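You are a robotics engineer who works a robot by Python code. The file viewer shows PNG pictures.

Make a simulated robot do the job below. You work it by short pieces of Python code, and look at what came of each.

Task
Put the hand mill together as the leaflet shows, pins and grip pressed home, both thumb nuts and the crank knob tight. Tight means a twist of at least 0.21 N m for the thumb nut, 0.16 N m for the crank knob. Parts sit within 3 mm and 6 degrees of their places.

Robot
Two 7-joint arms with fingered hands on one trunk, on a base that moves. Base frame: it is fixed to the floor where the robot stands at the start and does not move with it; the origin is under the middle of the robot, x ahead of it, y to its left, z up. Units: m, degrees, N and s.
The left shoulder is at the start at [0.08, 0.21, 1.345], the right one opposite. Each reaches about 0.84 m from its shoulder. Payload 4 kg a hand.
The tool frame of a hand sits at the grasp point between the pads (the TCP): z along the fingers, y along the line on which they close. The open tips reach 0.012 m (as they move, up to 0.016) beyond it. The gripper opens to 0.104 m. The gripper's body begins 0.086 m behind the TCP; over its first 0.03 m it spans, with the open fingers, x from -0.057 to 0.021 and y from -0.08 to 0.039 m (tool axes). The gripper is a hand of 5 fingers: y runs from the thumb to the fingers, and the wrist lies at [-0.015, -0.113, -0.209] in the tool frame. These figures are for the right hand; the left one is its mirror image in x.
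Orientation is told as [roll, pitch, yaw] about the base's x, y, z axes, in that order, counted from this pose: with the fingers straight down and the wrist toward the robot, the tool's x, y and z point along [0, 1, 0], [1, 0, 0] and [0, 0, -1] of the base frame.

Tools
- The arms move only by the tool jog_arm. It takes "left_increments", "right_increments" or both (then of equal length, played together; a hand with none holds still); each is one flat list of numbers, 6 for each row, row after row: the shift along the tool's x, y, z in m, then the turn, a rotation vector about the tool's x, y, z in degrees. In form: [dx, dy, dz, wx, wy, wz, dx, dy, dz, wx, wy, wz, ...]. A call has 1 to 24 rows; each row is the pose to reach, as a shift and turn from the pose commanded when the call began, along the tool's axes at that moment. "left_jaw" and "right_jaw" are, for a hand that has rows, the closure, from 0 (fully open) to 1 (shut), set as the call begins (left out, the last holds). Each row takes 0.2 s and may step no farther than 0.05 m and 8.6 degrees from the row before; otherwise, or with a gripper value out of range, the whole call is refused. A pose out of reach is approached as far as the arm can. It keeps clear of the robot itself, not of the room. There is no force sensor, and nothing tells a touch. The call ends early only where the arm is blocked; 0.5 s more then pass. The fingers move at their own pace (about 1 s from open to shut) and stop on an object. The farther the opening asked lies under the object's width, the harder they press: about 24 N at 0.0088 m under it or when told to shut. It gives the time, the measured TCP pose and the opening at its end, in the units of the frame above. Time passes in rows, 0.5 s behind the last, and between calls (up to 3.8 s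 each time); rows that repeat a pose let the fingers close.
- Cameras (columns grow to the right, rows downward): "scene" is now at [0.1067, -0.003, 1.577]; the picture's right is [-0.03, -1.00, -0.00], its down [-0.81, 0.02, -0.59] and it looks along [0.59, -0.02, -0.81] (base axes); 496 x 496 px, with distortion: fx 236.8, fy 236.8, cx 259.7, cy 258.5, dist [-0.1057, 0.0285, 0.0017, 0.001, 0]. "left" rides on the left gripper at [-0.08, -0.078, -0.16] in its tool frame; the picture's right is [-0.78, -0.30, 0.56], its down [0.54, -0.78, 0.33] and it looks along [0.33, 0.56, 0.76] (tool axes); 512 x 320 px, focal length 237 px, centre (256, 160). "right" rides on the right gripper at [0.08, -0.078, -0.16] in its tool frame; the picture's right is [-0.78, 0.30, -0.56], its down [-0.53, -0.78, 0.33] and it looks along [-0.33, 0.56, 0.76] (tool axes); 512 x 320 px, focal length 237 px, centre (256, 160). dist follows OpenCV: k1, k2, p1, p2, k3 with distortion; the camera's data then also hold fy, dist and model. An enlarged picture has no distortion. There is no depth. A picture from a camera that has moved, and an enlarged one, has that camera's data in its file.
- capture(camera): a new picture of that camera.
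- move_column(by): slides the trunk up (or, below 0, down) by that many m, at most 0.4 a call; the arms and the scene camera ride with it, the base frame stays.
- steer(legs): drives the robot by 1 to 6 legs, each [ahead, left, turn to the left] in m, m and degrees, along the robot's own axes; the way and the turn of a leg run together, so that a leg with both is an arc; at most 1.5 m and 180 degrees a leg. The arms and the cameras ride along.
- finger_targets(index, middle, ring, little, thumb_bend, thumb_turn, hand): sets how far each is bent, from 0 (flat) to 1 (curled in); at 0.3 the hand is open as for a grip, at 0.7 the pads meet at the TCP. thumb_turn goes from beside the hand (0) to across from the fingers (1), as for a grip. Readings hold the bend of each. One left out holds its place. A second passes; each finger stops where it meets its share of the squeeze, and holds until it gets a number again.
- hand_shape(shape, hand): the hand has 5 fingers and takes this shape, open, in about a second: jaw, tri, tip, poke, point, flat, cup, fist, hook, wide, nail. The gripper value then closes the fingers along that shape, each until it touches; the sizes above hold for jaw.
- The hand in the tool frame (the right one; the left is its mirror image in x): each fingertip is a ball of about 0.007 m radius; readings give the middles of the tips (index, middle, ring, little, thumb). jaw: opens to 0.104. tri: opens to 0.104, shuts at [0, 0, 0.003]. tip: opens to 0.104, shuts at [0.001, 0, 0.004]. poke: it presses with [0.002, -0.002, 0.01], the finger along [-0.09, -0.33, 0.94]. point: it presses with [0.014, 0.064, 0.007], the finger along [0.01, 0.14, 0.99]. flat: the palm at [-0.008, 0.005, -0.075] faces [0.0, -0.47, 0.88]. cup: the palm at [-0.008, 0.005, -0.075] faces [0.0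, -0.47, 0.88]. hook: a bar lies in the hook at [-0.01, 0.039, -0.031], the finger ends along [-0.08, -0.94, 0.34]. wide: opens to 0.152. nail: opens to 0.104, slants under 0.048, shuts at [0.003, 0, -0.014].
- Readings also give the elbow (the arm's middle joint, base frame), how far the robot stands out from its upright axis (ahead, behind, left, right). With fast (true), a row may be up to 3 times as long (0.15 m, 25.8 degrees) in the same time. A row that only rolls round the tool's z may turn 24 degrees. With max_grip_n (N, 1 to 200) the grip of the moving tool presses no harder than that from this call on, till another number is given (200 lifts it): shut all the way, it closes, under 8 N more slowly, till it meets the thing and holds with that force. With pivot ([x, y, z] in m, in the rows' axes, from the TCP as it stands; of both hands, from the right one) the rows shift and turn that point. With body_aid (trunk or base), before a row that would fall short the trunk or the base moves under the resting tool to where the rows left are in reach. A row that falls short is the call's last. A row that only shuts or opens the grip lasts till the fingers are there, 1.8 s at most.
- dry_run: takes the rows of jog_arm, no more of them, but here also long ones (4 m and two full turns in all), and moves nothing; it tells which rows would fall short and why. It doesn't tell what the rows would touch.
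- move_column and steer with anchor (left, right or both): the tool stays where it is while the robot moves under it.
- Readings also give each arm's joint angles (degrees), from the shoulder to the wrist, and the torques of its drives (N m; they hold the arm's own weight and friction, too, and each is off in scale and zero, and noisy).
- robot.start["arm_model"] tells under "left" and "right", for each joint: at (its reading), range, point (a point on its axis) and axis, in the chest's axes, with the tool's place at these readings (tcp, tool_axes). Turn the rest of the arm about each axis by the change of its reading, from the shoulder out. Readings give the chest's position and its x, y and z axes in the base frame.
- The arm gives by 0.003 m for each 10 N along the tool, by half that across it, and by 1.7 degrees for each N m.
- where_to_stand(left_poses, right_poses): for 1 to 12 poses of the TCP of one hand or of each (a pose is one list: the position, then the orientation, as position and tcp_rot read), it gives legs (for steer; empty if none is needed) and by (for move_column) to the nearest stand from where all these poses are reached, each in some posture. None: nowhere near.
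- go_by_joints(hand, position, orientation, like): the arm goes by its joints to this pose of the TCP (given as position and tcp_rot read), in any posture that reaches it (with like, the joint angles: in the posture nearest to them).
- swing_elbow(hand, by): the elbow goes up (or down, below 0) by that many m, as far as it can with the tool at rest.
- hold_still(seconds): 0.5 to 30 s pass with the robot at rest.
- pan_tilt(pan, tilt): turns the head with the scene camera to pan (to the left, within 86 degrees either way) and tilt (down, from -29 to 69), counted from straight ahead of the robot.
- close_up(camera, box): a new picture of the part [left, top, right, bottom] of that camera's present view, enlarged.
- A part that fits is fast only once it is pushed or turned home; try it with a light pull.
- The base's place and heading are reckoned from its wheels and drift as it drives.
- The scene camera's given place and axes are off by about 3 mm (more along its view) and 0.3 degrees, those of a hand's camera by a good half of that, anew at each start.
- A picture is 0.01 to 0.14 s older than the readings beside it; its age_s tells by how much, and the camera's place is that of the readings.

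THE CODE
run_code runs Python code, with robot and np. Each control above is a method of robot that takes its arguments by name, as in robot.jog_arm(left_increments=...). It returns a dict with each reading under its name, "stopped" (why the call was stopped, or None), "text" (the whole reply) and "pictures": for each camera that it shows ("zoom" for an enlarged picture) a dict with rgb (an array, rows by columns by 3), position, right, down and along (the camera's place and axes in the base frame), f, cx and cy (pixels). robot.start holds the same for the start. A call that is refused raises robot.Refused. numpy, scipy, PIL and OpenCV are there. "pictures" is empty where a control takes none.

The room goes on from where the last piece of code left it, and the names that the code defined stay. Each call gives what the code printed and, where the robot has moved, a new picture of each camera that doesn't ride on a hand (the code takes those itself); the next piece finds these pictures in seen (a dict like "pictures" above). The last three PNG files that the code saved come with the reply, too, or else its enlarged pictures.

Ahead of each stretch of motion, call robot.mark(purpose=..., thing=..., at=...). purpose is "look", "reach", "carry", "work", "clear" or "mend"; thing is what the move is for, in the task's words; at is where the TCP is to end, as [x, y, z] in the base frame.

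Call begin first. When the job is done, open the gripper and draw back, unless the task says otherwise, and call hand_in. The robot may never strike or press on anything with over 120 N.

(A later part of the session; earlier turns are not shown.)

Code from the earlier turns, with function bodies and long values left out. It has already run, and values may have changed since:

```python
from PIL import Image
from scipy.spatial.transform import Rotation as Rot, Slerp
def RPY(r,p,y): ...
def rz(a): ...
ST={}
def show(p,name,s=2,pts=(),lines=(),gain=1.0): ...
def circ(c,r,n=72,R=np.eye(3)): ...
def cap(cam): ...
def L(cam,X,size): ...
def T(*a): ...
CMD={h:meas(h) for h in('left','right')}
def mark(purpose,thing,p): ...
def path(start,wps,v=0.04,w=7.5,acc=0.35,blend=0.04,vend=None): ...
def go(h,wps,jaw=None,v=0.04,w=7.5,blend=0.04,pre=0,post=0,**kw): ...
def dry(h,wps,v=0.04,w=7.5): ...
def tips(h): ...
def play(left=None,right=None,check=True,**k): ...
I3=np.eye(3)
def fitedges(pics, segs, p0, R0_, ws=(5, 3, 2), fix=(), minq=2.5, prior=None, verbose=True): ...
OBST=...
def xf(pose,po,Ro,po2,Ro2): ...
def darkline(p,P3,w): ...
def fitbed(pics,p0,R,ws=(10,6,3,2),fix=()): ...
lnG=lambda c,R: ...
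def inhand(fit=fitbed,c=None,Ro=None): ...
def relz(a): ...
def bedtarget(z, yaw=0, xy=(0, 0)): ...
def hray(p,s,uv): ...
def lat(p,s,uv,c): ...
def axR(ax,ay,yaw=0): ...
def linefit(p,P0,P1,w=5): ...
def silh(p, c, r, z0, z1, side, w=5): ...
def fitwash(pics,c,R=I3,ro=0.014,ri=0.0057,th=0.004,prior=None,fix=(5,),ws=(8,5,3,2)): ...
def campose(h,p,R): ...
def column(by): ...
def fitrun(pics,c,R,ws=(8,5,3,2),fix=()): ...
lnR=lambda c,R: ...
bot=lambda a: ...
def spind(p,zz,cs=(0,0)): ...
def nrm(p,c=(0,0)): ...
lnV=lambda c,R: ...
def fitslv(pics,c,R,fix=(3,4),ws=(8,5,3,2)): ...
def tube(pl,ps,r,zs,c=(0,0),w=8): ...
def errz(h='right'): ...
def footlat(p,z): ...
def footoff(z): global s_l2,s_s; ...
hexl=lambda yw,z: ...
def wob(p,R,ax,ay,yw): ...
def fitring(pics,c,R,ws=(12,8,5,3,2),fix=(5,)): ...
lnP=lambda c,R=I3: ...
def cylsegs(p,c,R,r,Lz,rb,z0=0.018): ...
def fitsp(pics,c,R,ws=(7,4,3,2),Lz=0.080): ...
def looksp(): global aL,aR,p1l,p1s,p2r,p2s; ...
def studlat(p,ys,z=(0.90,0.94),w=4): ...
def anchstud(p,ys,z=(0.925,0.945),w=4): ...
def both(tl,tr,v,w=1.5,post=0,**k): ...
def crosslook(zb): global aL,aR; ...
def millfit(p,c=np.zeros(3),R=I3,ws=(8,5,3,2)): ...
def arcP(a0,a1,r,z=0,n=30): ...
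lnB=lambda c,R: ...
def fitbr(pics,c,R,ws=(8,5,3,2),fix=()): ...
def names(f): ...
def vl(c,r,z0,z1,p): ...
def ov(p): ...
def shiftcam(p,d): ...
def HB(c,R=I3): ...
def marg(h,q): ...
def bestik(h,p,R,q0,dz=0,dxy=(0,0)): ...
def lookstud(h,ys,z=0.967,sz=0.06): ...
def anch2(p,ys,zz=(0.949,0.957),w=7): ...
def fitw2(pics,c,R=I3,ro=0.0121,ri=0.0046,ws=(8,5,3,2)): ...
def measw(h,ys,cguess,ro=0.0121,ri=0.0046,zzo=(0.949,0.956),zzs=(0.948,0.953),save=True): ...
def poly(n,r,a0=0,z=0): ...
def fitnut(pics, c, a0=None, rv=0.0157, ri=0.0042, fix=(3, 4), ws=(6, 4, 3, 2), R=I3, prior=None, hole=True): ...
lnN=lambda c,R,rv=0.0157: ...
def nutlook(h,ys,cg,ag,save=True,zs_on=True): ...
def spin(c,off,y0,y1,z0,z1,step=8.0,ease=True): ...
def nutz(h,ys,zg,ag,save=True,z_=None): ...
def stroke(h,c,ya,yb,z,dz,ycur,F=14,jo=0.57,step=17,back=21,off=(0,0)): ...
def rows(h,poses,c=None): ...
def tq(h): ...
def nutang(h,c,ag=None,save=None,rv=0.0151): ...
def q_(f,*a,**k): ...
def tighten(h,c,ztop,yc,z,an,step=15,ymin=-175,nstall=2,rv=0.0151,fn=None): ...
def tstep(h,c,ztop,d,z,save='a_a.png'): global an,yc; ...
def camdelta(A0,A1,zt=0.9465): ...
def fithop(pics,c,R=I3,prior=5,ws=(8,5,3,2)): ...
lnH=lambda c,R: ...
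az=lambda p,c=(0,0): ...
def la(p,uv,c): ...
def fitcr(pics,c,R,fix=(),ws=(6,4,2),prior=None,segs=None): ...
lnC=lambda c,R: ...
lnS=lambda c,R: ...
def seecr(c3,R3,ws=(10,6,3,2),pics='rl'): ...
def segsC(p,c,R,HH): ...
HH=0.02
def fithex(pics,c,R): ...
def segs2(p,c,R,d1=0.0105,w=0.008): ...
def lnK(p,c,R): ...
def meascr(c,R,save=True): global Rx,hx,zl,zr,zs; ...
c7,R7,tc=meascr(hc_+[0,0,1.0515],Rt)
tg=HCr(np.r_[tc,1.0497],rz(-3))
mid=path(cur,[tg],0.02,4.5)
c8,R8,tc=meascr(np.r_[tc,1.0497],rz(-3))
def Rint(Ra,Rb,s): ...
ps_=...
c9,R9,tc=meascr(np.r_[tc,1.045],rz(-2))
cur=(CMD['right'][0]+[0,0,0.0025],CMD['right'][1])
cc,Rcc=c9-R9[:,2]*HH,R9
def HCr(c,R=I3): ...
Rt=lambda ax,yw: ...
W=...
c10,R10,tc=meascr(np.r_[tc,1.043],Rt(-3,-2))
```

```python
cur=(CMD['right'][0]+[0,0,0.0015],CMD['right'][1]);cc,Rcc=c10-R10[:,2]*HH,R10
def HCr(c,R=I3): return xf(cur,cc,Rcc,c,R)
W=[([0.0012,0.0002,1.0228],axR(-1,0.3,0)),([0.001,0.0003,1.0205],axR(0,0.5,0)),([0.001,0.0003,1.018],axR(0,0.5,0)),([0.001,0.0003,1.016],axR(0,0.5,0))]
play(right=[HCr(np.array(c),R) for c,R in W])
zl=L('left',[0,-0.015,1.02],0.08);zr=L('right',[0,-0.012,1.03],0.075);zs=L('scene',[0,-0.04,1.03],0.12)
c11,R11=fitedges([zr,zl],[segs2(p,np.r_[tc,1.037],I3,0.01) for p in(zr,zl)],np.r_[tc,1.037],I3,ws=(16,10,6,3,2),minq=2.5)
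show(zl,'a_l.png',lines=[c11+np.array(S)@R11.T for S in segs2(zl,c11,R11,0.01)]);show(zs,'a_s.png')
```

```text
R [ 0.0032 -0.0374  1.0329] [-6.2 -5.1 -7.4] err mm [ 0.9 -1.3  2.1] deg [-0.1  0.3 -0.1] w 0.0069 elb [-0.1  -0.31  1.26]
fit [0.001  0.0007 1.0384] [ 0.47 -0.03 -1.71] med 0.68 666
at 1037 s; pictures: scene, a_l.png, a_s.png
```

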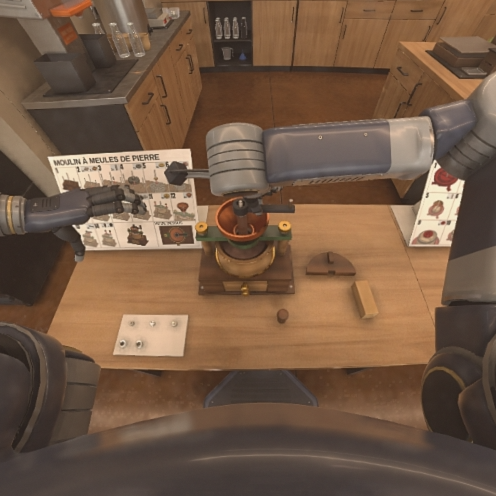

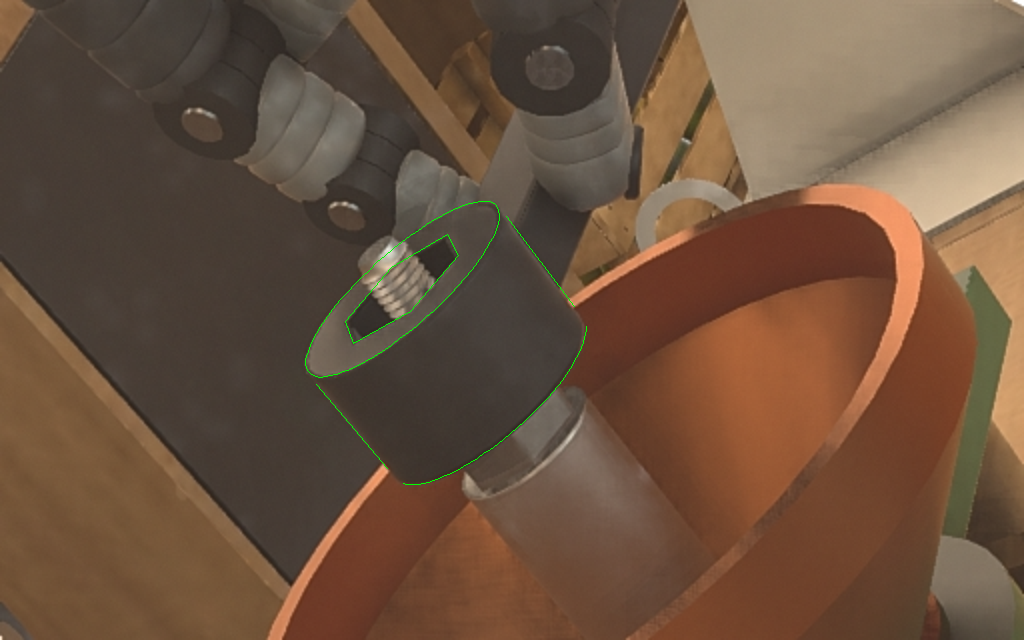

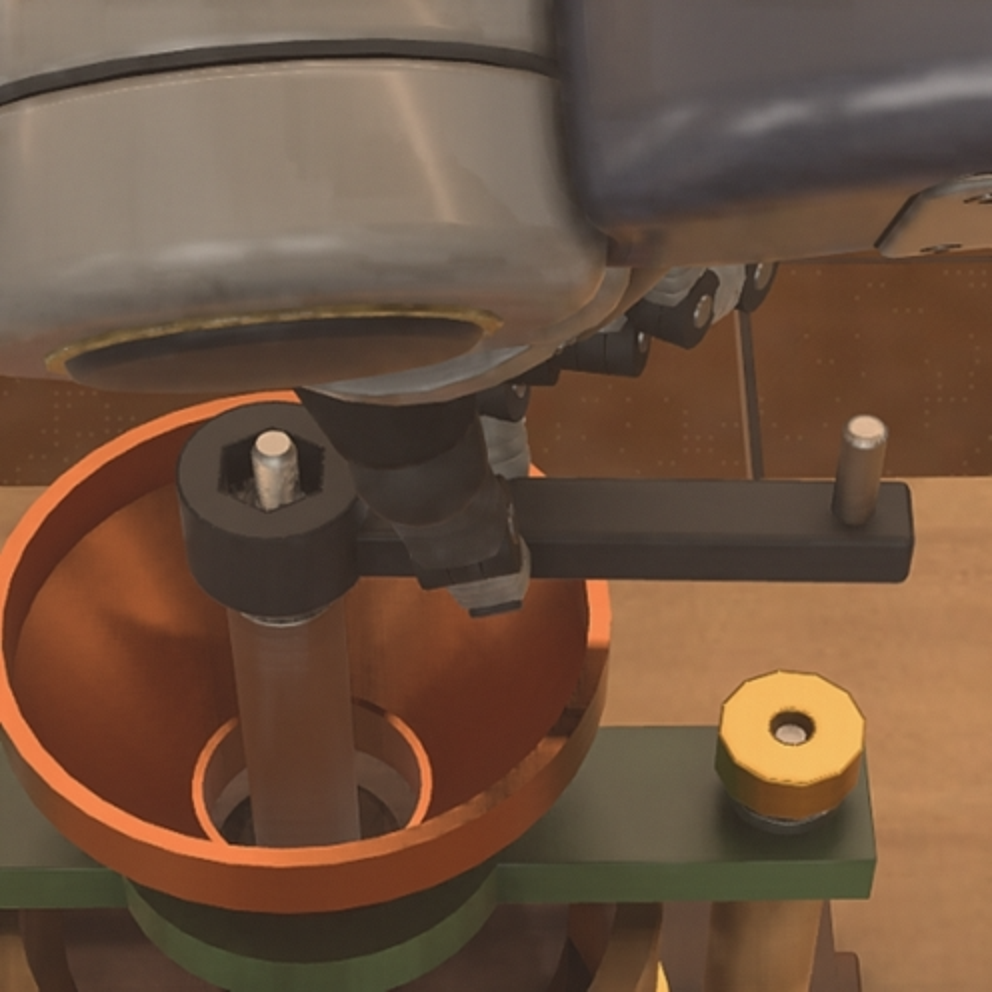

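```python
p0,Rr=CMD['right']
go('right',[(p0+[0,0,-0.0115],Rr)],v=0.004)
zl=L('left',[0,-0.015,1.015],0.08);zr=L('right',[0,-0.012,1.025],0.075);zs=L('scene',[0,-0.04,1.03],0.12)
c11,R11=fitedges([zr,zl],[segs2(p,np.r_[tc,1.028],I3,0.01) for p in(zr,zl)],np.r_[tc,1.028],I3,ws=(16,10,6,3,2),minq=2.5)
show(zl,'a_l.png',lines=[c11+np.array(S)@R11.T for S in segs2(zl,c11,R11,0.01)]);show(zr,'a_r.png')
zk=L('scene',[-0.03,-0.72,0.78],0.16);show(zk,'a_s.png')
```

```text
R [ 0.0029 -0.038   1.0241] [-6.1 -5.3 -7.3] err mm [ 0.6 -1.9  4.8] deg [ 0.   0.1 -0. ] w 0.0071 elb [-0.1  -0.31  1.25]
fit [0.0009 0.0011 1.0302] [ 1.94  0.43 -0.65] med 0.58 668
at 1039 s; pictures: scene, a_l.png, a_r.png, a_s.png
```

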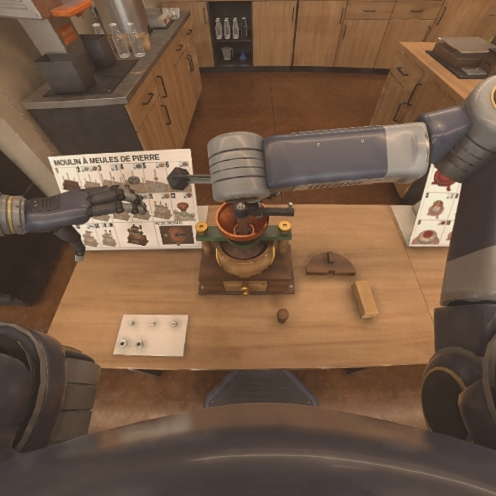

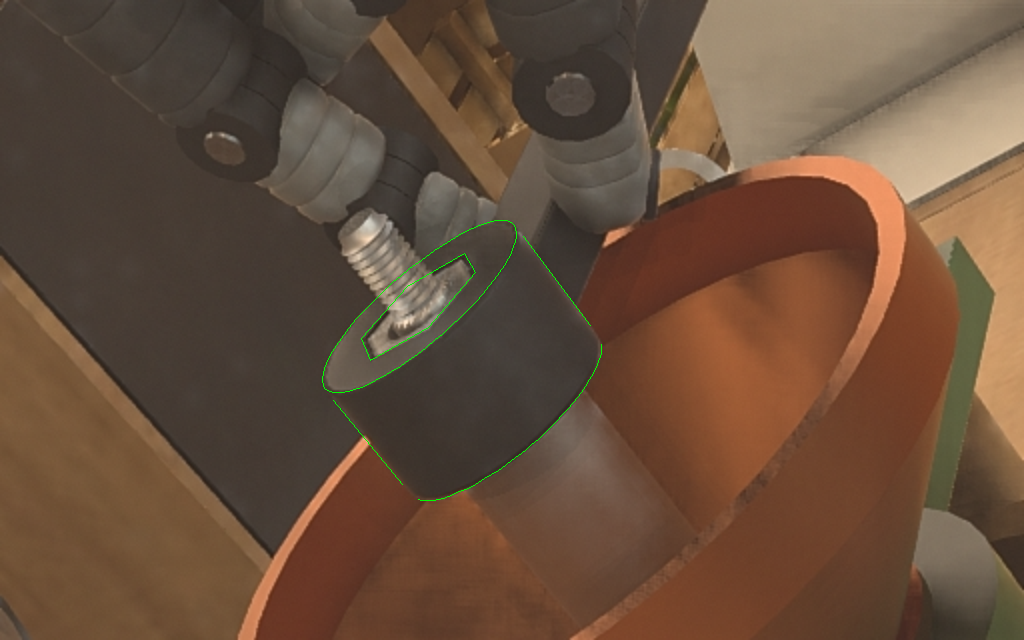

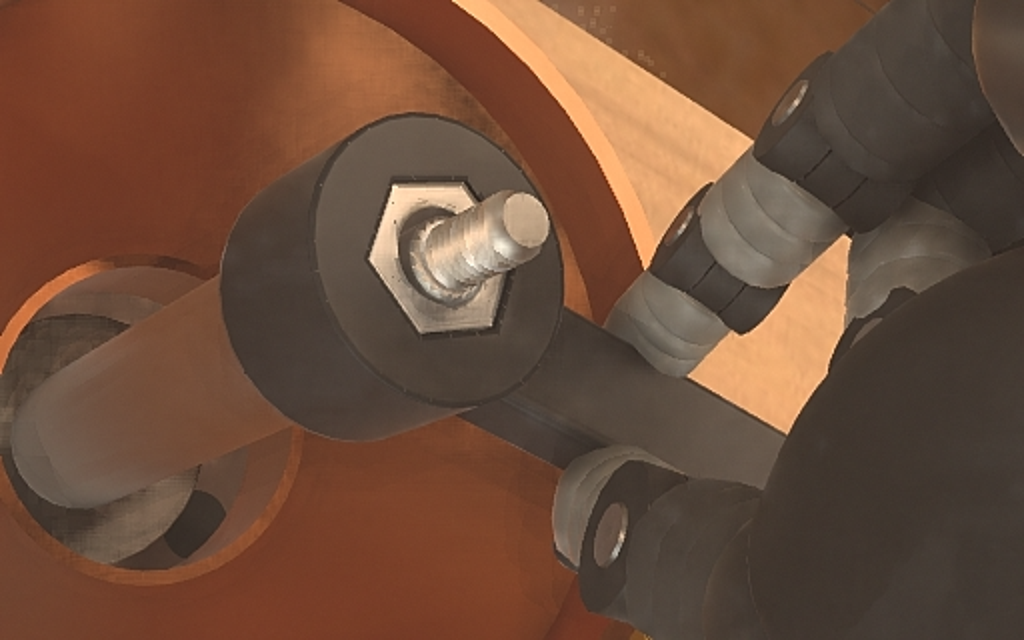

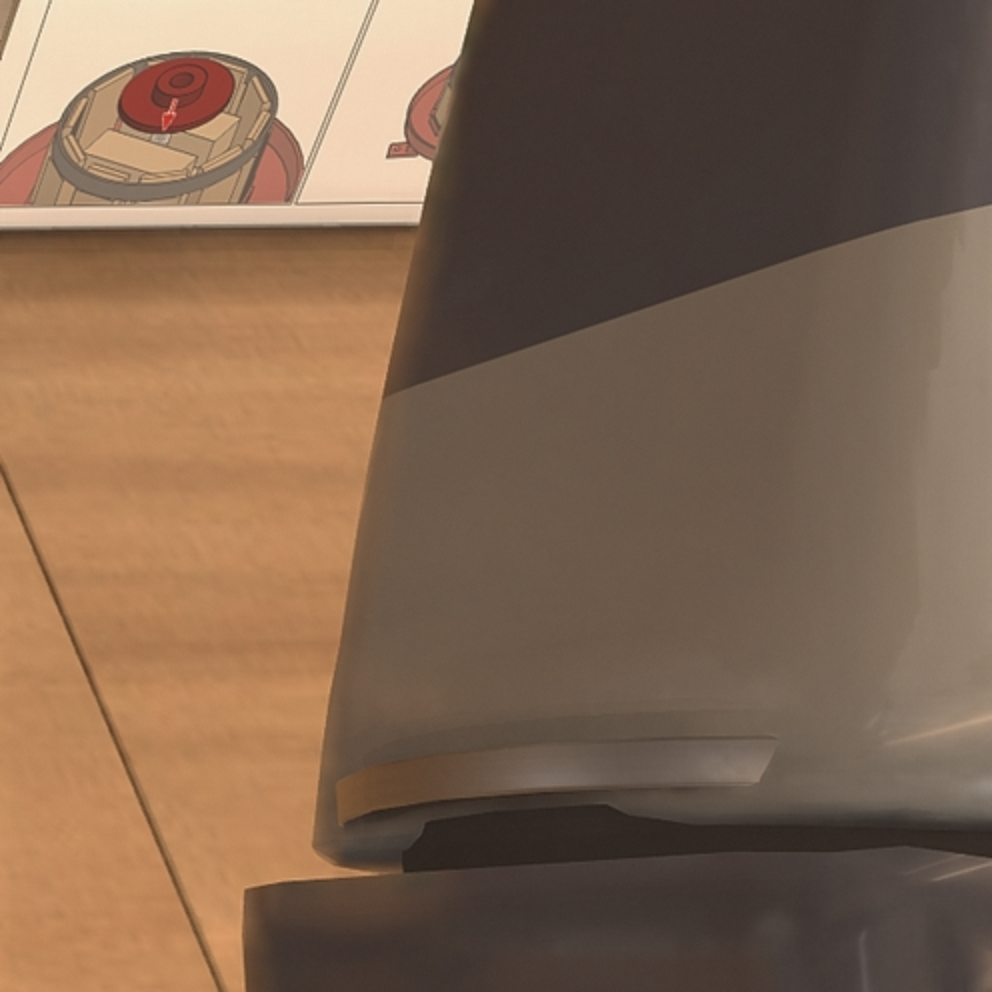

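```python
import inspect
print(OBST)
ps_=cap('scene'); show(ps_,'a_a.png',2)
pr=cap('right'); show(pr,'a_b.png',2)
pl=cap('left'); show(pl,'a_c.png',2)
print(ST['right_joints'] if 'right_joints' in ST else [k for k in ST])
```

```text
(start, wps, v=0.04, w=7.5, acc=0.35, blend=0.04, vend=None)
{'spindle': ([0, 0, 0.854], [0, 0, 1.041], 0.005), 'studL': ([0, 0.0977, 0.854], [0, 0.0977, 0.96], 0.004), 'studR': ([0, -0.0977, 0.854], [0, -0.0977, 0.96], 0.004), 'sleeve': ([0, 0, 0.91], [0, 0, 1.02], 0.011), 'hopper': ([0, 0, 0.98], [0, 0, 0.985], 0.06)}
['stopped', 'text', 't', 'left_position', 'left_tcp_rot', 'left_width', 'left_shape', 'left_bend', 'left_fingertips', 'left_joint angles', 'left_joint torques', 'left_elbow', 'right_position', 'right_tcp_rot', 'right_width', 'right_shape', 'right_bend', 'right_fingertips', 'right_joint angles', 'right_joint torques', 'right_elbow', 'trunk travel left (down, up)', 'robot x, y, heading', 'stands out', 'chest position', 'chest axes', 'head pan, tilt', "left joints allow a turn about the tool's z of", "right joints allow a turn about the tool's z of", 'left hand out of reach, approached as far as the arm can']
at 1039 s; pictures: a_a.png, a_b.png, a_c.png
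```

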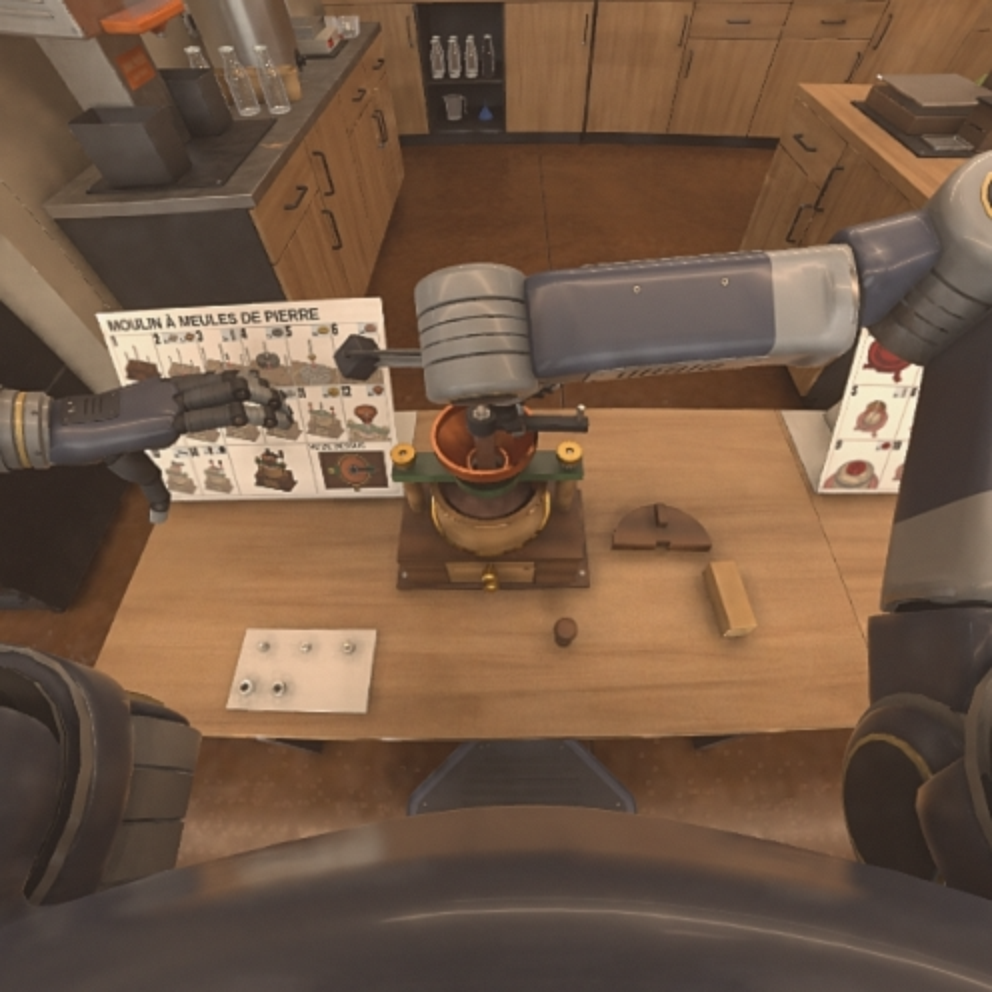

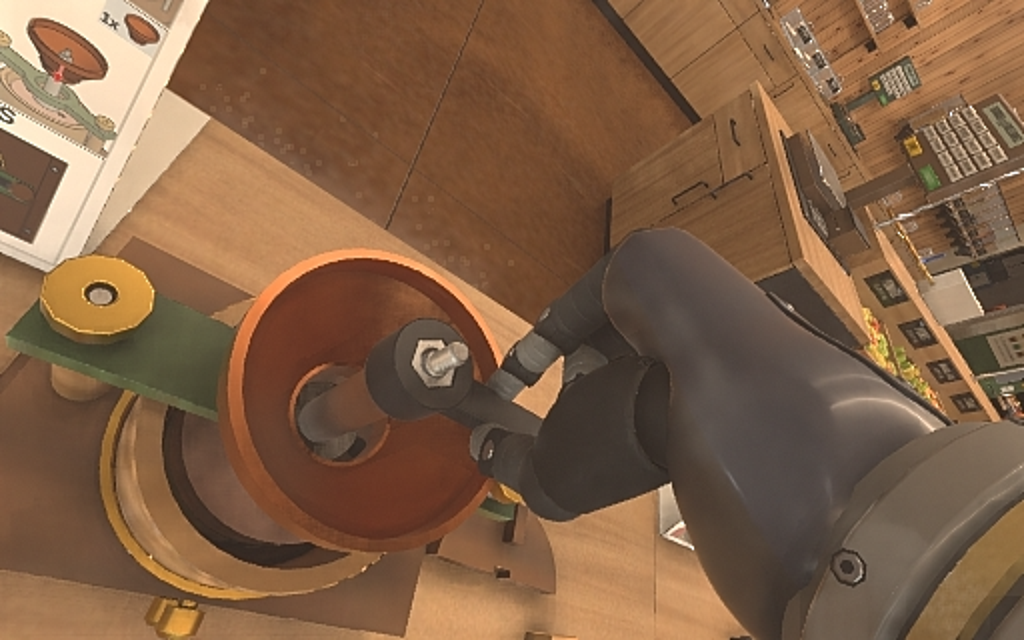

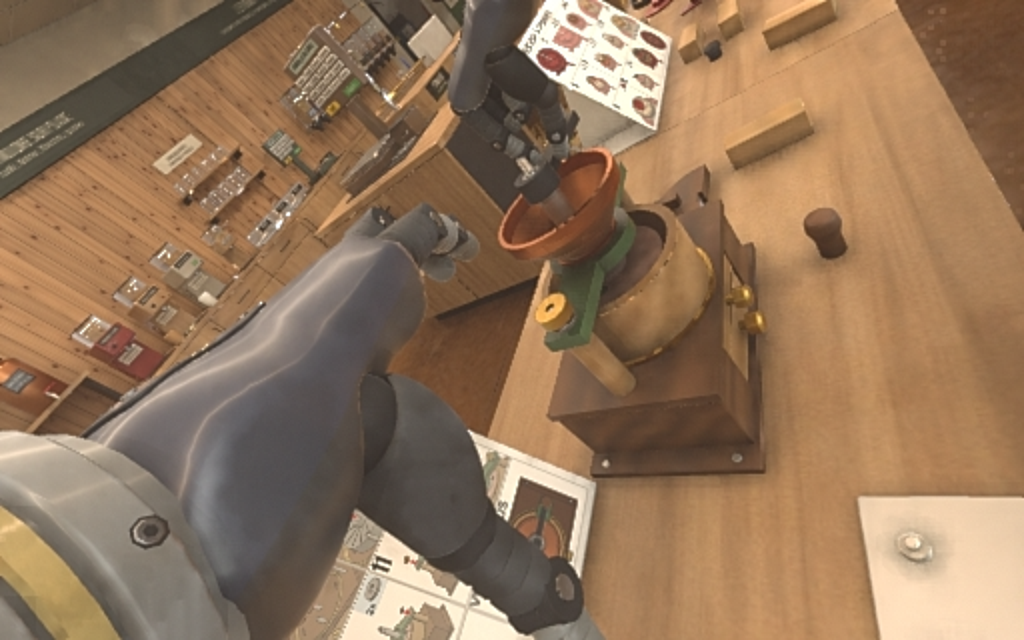

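```python
r=robot.close_up(camera='scene',box=[70,215,140,255]); Image.fromarray(r['pictures']['zoom']['rgb']).resize((1200,int(1200*r['pictures']['zoom']['rgb'].shape[0]/r['pictures']['zoom']['rgb'].shape[1])),Image.BICUBIC).save('a_a.png')
r=robot.close_up(camera='scene',box=[120,212,200,252]); Image.fromarray(r['pictures']['zoom']['rgb']).resize((1200,int(1200*r['pictures']['zoom']['rgb'].shape[0]/r['pictures']['zoom']['rgb'].shape[1])),Image.BICUBIC).save('a_b.png')
import glob,os
print(sorted(glob.glob('*.png')))
print(ST['right_joint angles'],ST['left_joint angles'],ST['chest position'],ST['trunk travel left (down, up)'])
```

```text
['a.png', 'a_a.png', 'a_b.png', 'a_c.png', 'a_l.png', 'a_r.png', 'a_s.png', 'b.png', 'c.png']
[8.1, 107.1, -91.6, 102.4, 65.6, -97.7, 97.0] [94.9, 68.8, -66.1, 105.4, 123.7, -83.5, -52.5] [1.1383, -0.1635, 1.1664] [-0.541, 0.299]
at 1039 s; pictures: a_a.png, a_b.png
```

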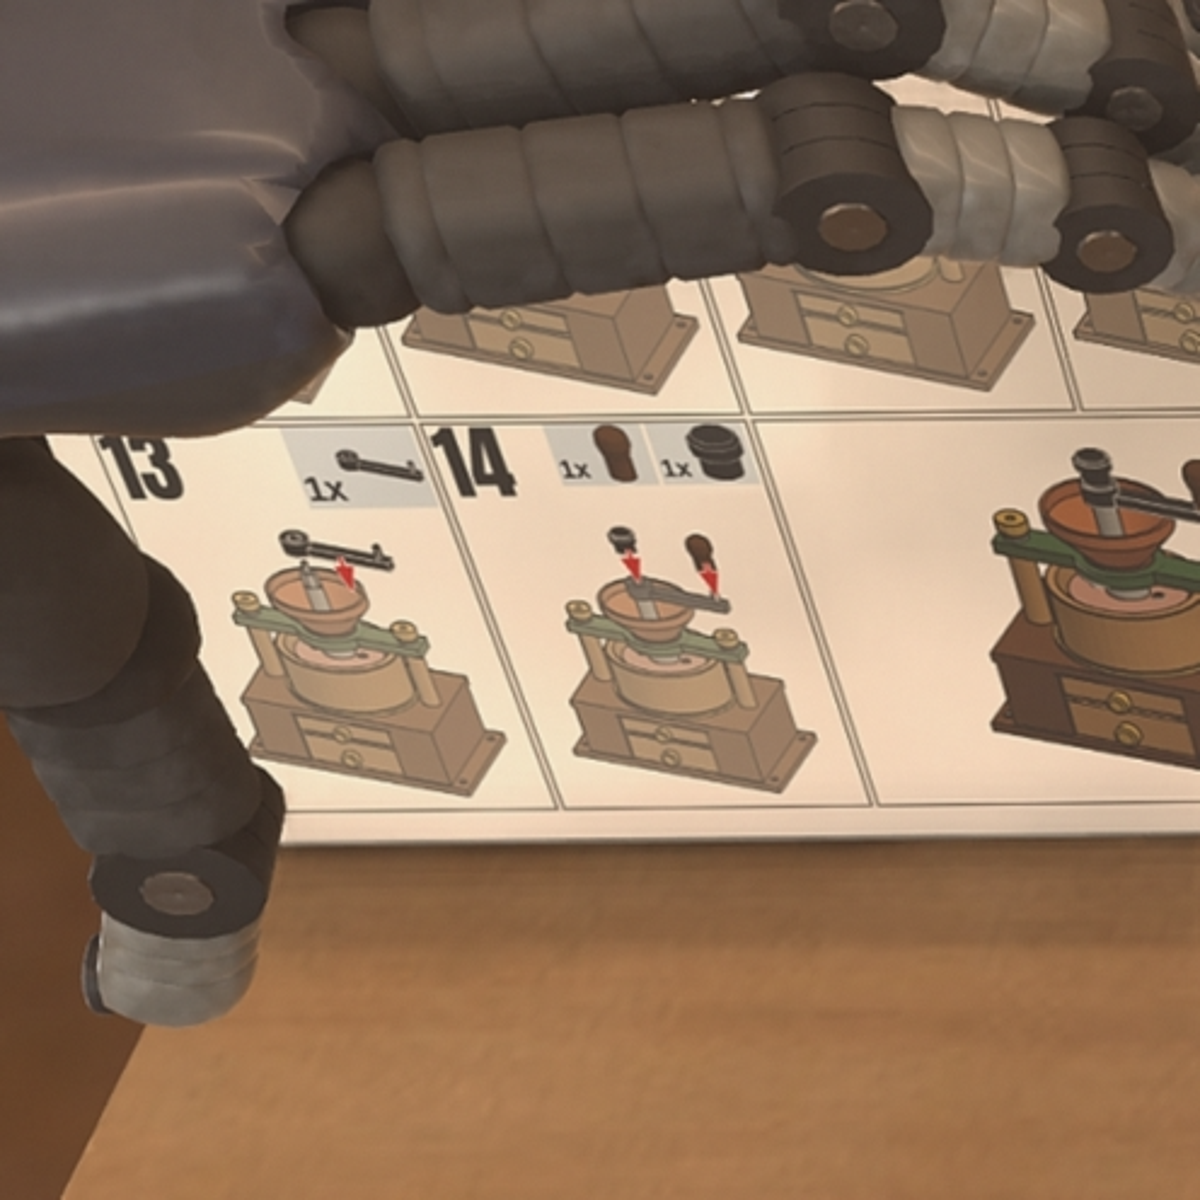

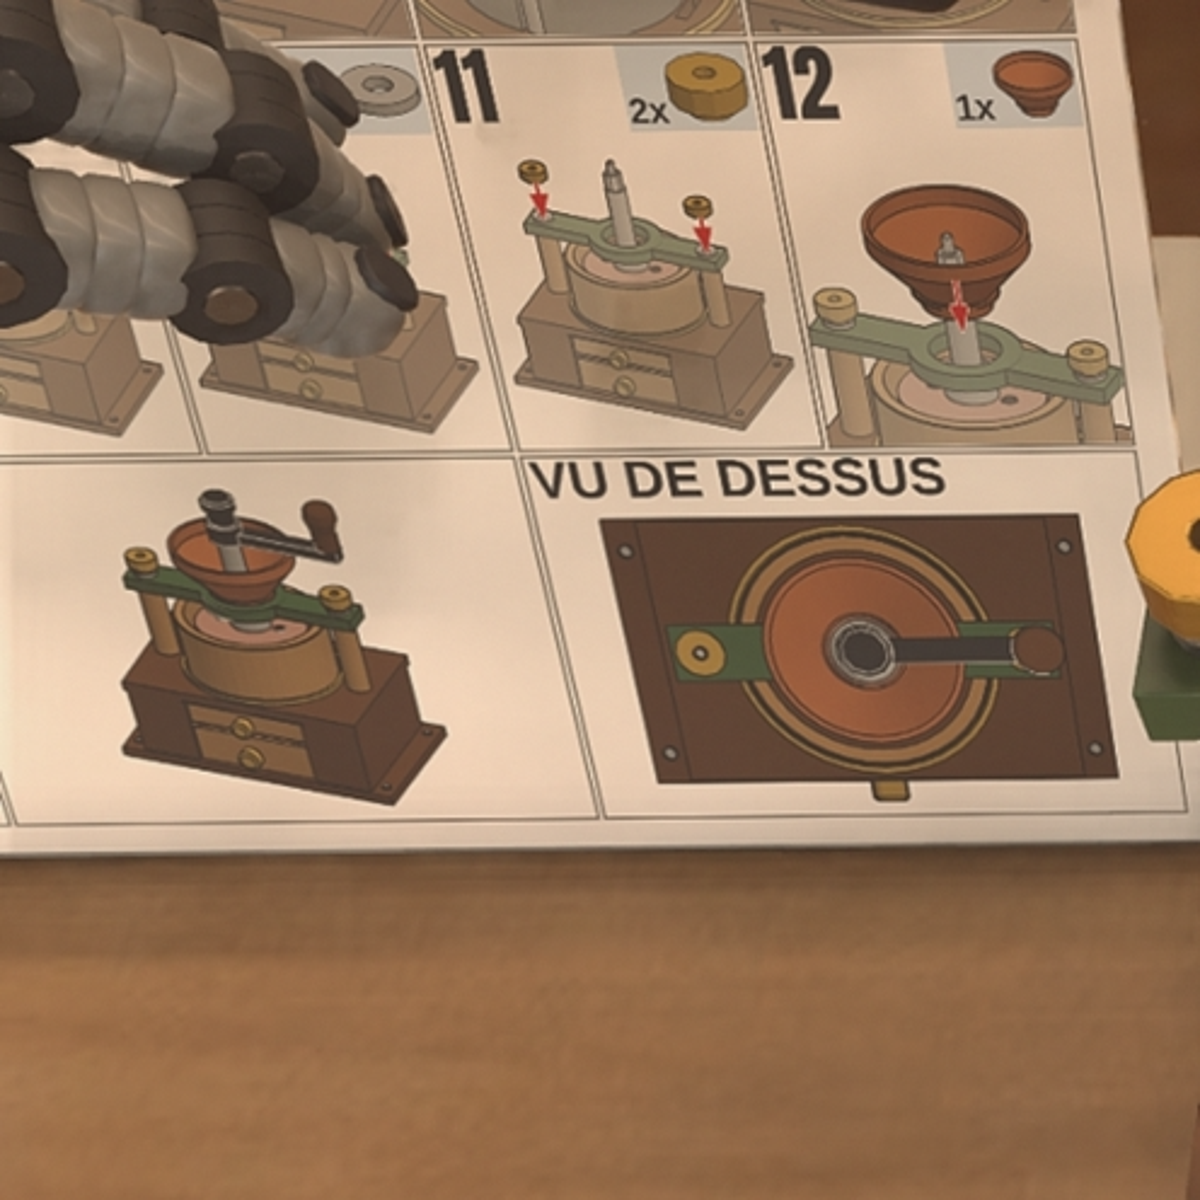

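```python
p,R=CMD['right']
mark('clear','crank',p+[0,0,0.06])
play(right=[(p+[0,0,0.002],R),(p+[0,0,0.004],R),(p+[0,0,0.004],R)],rj=0.66,max_grip_n=200)
print(ST['right_fingertips'],tips('right'))
za=L('left',[0,-0.04,1.02],0.16);show(za,'a_a.png',2)
zb=L('right',[0,-0.02,1.02],0.12);show(zb,'a_b.png',2)
```

```text
R [ 0.0036 -0.0371  1.0235] [-6.2 -5.1 -7.2] err mm [ 1.3 -1.   0.2] deg [-0.1  0.3  0.1] w 0.034 elb [-0.1  -0.31  1.25]
[[-0.0005, 0.0256, 0.0037], [-0.0091, -0.0032, -0.0538], [-0.0253, -0.0058, -0.0607], [-0.0356, -0.0083, -0.0669], [-0.0016, -0.0275, 0.0032]] [[ 0.0291 -0.0412  1.0222]
 [-0.0048 -0.0393  1.0775]
 [-0.01   -0.0541  1.0858]
 [-0.0143 -0.0632  1.0928]
 [-0.0236 -0.0356  1.0181]]
at 1040 s; pictures: scene, a_a.png, a_b.png
```

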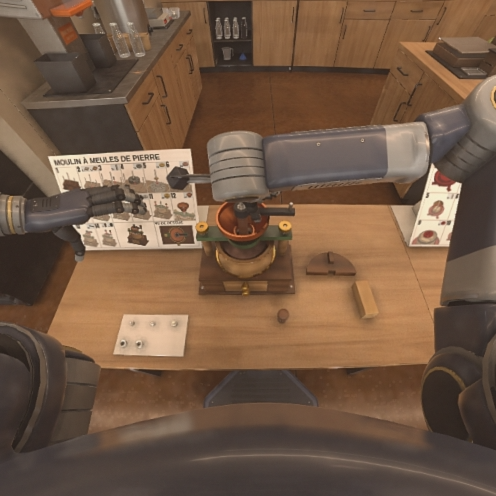

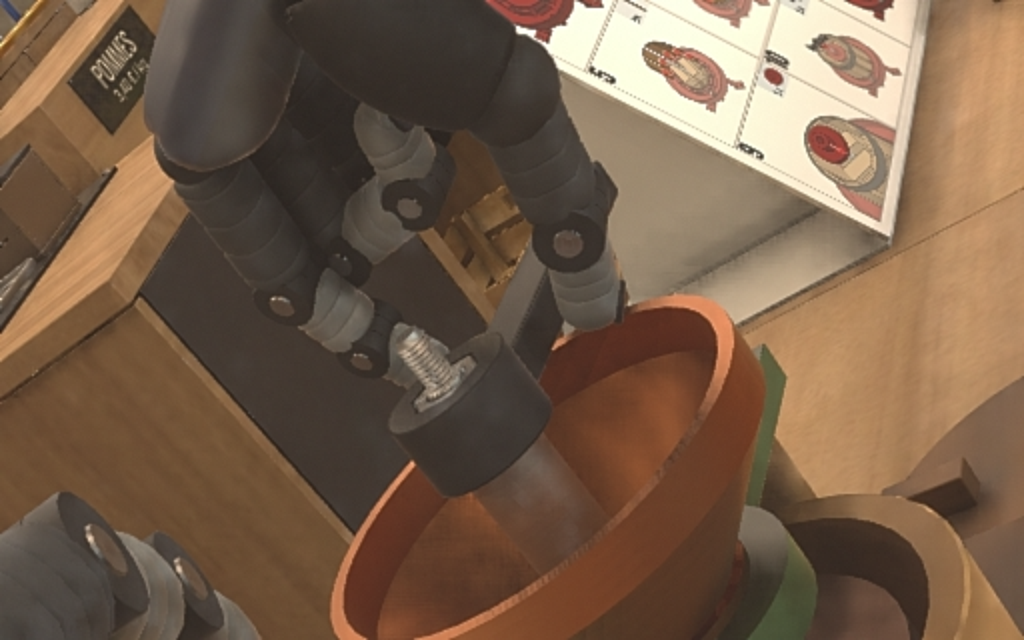

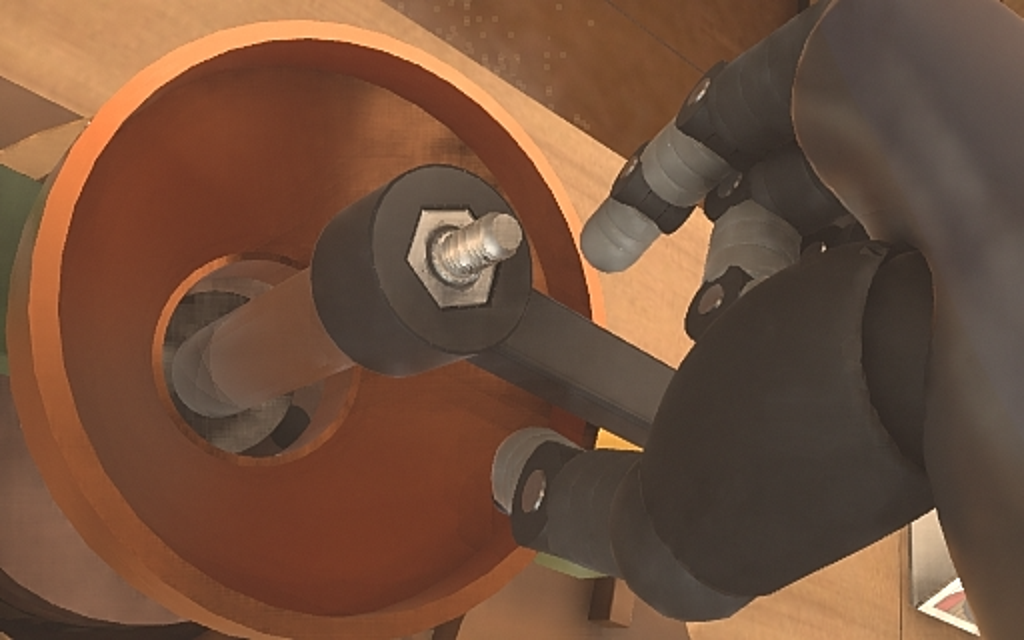

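```python
zr=L('right',[0.0015,0,1.036],0.05);zl=L('left',[0.0015,0,1.036],0.06)
ln=[circ([0.0015,0.0004,1.030],0.017),circ([0.0015,0.0004,1.010],0.017),circ([0.0015,0.0004,1.0445],0.003)]
show(zr,'a_a.png',2,lines=ln);show(zl,'a_b.png',2,lines=ln)
kn=np.array([-0.032,-0.72,0.785])
for yw in(-30,-45,-60):
    print(yw,bestik('right',kn,rz(yw)@RPY(0,0,0),ST['right_joint angles']),bestik('right',kn+[0,0,0.1],rz(yw)@RPY(0,0,0),ST['right_joint angles']))
p,R=CMD['right']
dry('right',[(p+[0,0,0.06],R),([-0.04,-0.3,1.08],RPY(0,0,-25)),([-0.045,-0.6,0.98],RPY(0,0,-42)),([-0.035,-0.715,0.88],RPY(0,0,-45))])
print([ (j['range']) for j in robot.start['arm_model']['right']['joints']] if 'joints' in robot.start['arm_model']['right'] else robot.start['arm_model']['right'])
```

```text
-30 (18, array([  84.,   82., -118.,   52.,  107.,  -26.,   -9.]), array([-0.37, -0.54,  1.13])) (18, array([  88.,   95., -116.,   60.,  110.,  -33.,   -4.]), array([-0.39, -0.54,  1.2 ]))
-45 (18, array([  81.,   87., -128.,   57.,   86.,  -23.,   35.]), array([-0.35, -0.54,  1.16])) (18, array([  85.,   99., -122.,   65.,   93.,  -32.,   31.]), array([-0.37, -0.54,  1.22]))
-60 (25, array([  80.,   84., -121.,   59.,   64.,  -35.,   63.]), array([-0.35, -0.54,  1.15])) (25, array([  82.,   99., -122.,   67.,   78.,  -40.,   58.]), array([-0.36, -0.54,  1.22]))
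23 rows: every row is in reach
right fingertips at the last pose, as now bent (base frame): [[0.704, 0.532, 0.876], [0.73, 0.519, 0.934], [0.743, 0.528, 0.941], [0.752, 0.535, 0.947], [0.742, 0.496, 0.877]]
{'at': [-5.55, 24.26, 31.18, 127.95, 4.07, -115.34, -24.21], 'range': [[-107.0, 107.0], [-66.0, 124.0], [-147.0, 147.0], [2.0, 147.0], [-164.0, 164.0], [-115.0, 115.0], [-172.0, 172.0]], 'point': [[0.0769, -0.2091, 0.0704], [0.077, -0.2091, 0.0004], [0.114, -0.2056, -0.0816], [0.1838, -0.1886, -0.2799], [0.2054, -0.2194, -0.1894], [0.2867, -0.295, -0.0182], [0.329, -0.295, -0.074]], 'axis': [[0.0022, -0.0006, -1.0], [0.0967, -0.9953, 0.0009], [0.4109, 0.0391, -0.9108], [-0.3866, -0.8973, -0.213], [0.3984, -0.3708, 0.8389], [-0.3266, -0.912, -0.248], [0.6041, 0.0003, -0.7969]], 'slides': [False, False, False, False, False, False, False], 'tcp': [0.4007, -0.28, -0.2271], 'tool_axes': [[-0.0002, 1.0, 0.0002], [1.0, 0.0002, 0.0029], [0.0029, 0.0002, -1.0]]}
at 1040 s; pictures: scene, a_a.png, a_b.png
```

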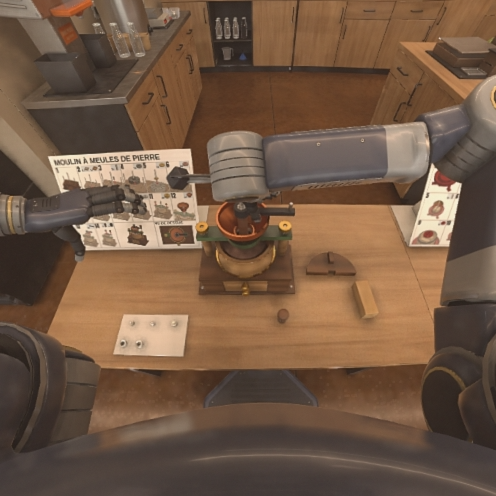

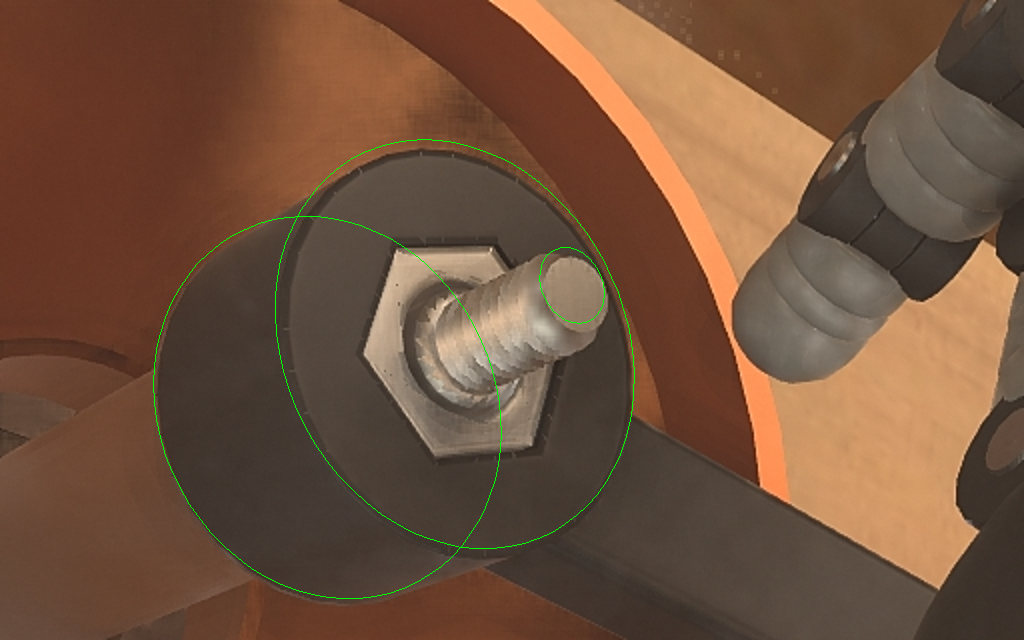

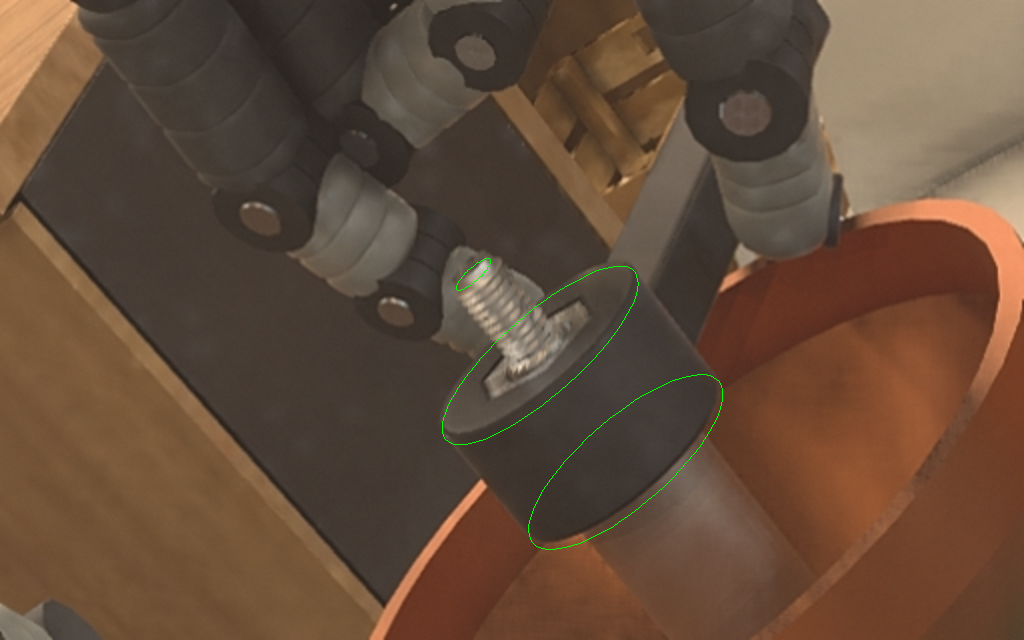

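```python
tipS,res=T((zr,2,577,290),(zl,2,467,264));print(tipS,res)
mark('reach','crank knob',[-0.032,-0.72,0.78])
p,R=CMD['right']
go('right',[(p+[0,0,0.065],R),([-0.04,-0.3,1.08],RPY(0,0,-25)),([-0.05,-0.58,0.98],RPY(0,0,-42)),([-0.045,-0.70,0.88],RPY(0,0,-45))],jaw=0.52,v=0.045)
pr=cap('right');show(pr,'a_a.png',2,pts=[kn])
zk1=L('right',kn,0.10);show(zk1,'a_b.png',2,pts=[kn])
```

```text
[0.0004 0.0011 1.0464] [0.0003, 0.0003]
R [-0.0444 -0.7008  0.8803] [ -0.1   0.  -44.9] err mm [ 0.6 -0.8  0.3] deg [-0.1  0.1  0.1] w 0.0493 elb [-0.42 -0.53  1.07]
at 1045 s; pictures: scene, a_a.png, a_b.png
```

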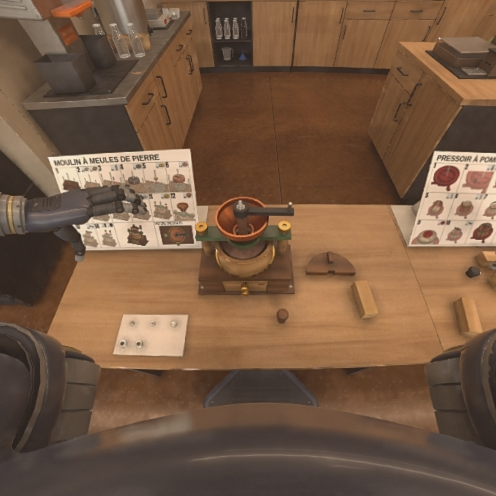

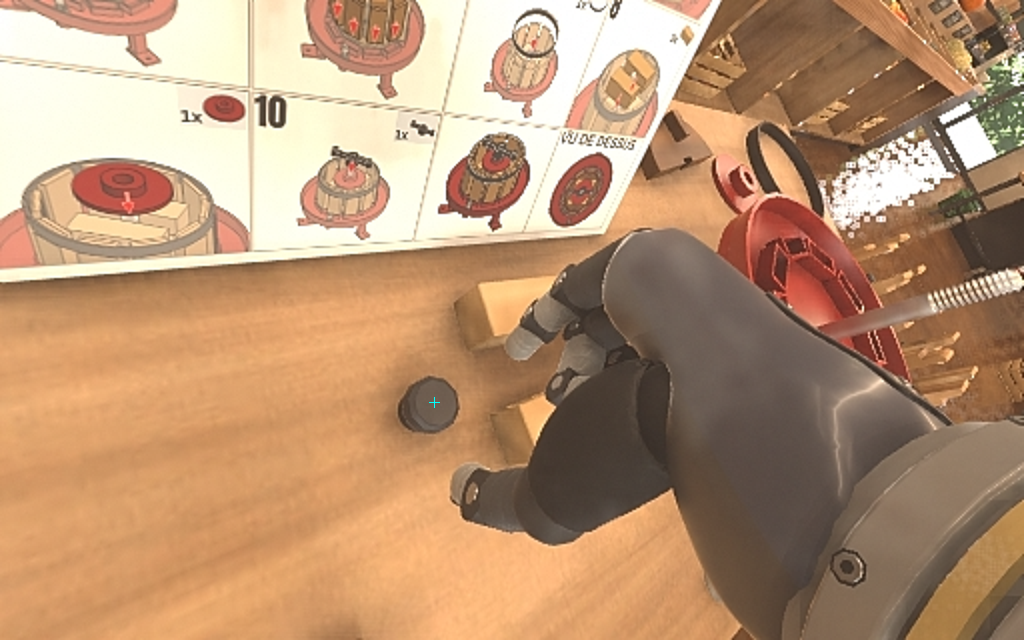

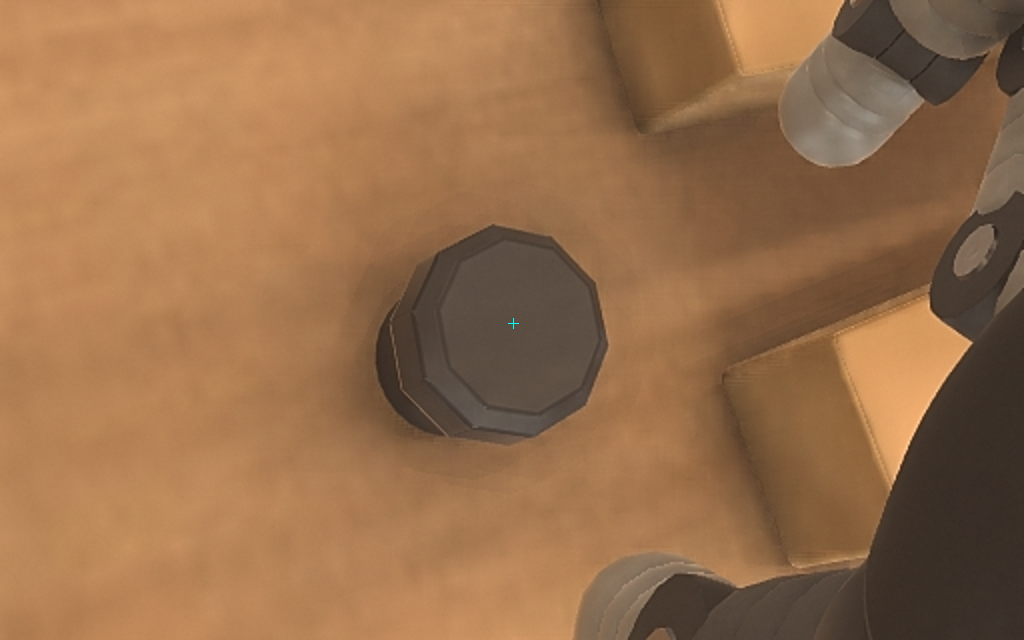

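```python
zk1=L('right',kn-[0,0,0.008],0.06);show(zk1,'a_a.png',2)
zs=L('scene',kn-[0,0,0.01],0.10);show(zs,'a_b.png',2)
zl2=L('left',kn-[0,0,0.01],0.15);show(zl2,'a_c.png',2)
print(zk1['position'],zs['position'],zl2['position'])
```

```text
[-0.0465 -0.5879  1.0386] [-0.356  -0.0369  1.3939] [-0.2109  0.3283  1.1606]
at 1045 s; pictures: a_a.png, a_b.png, a_c.png
```

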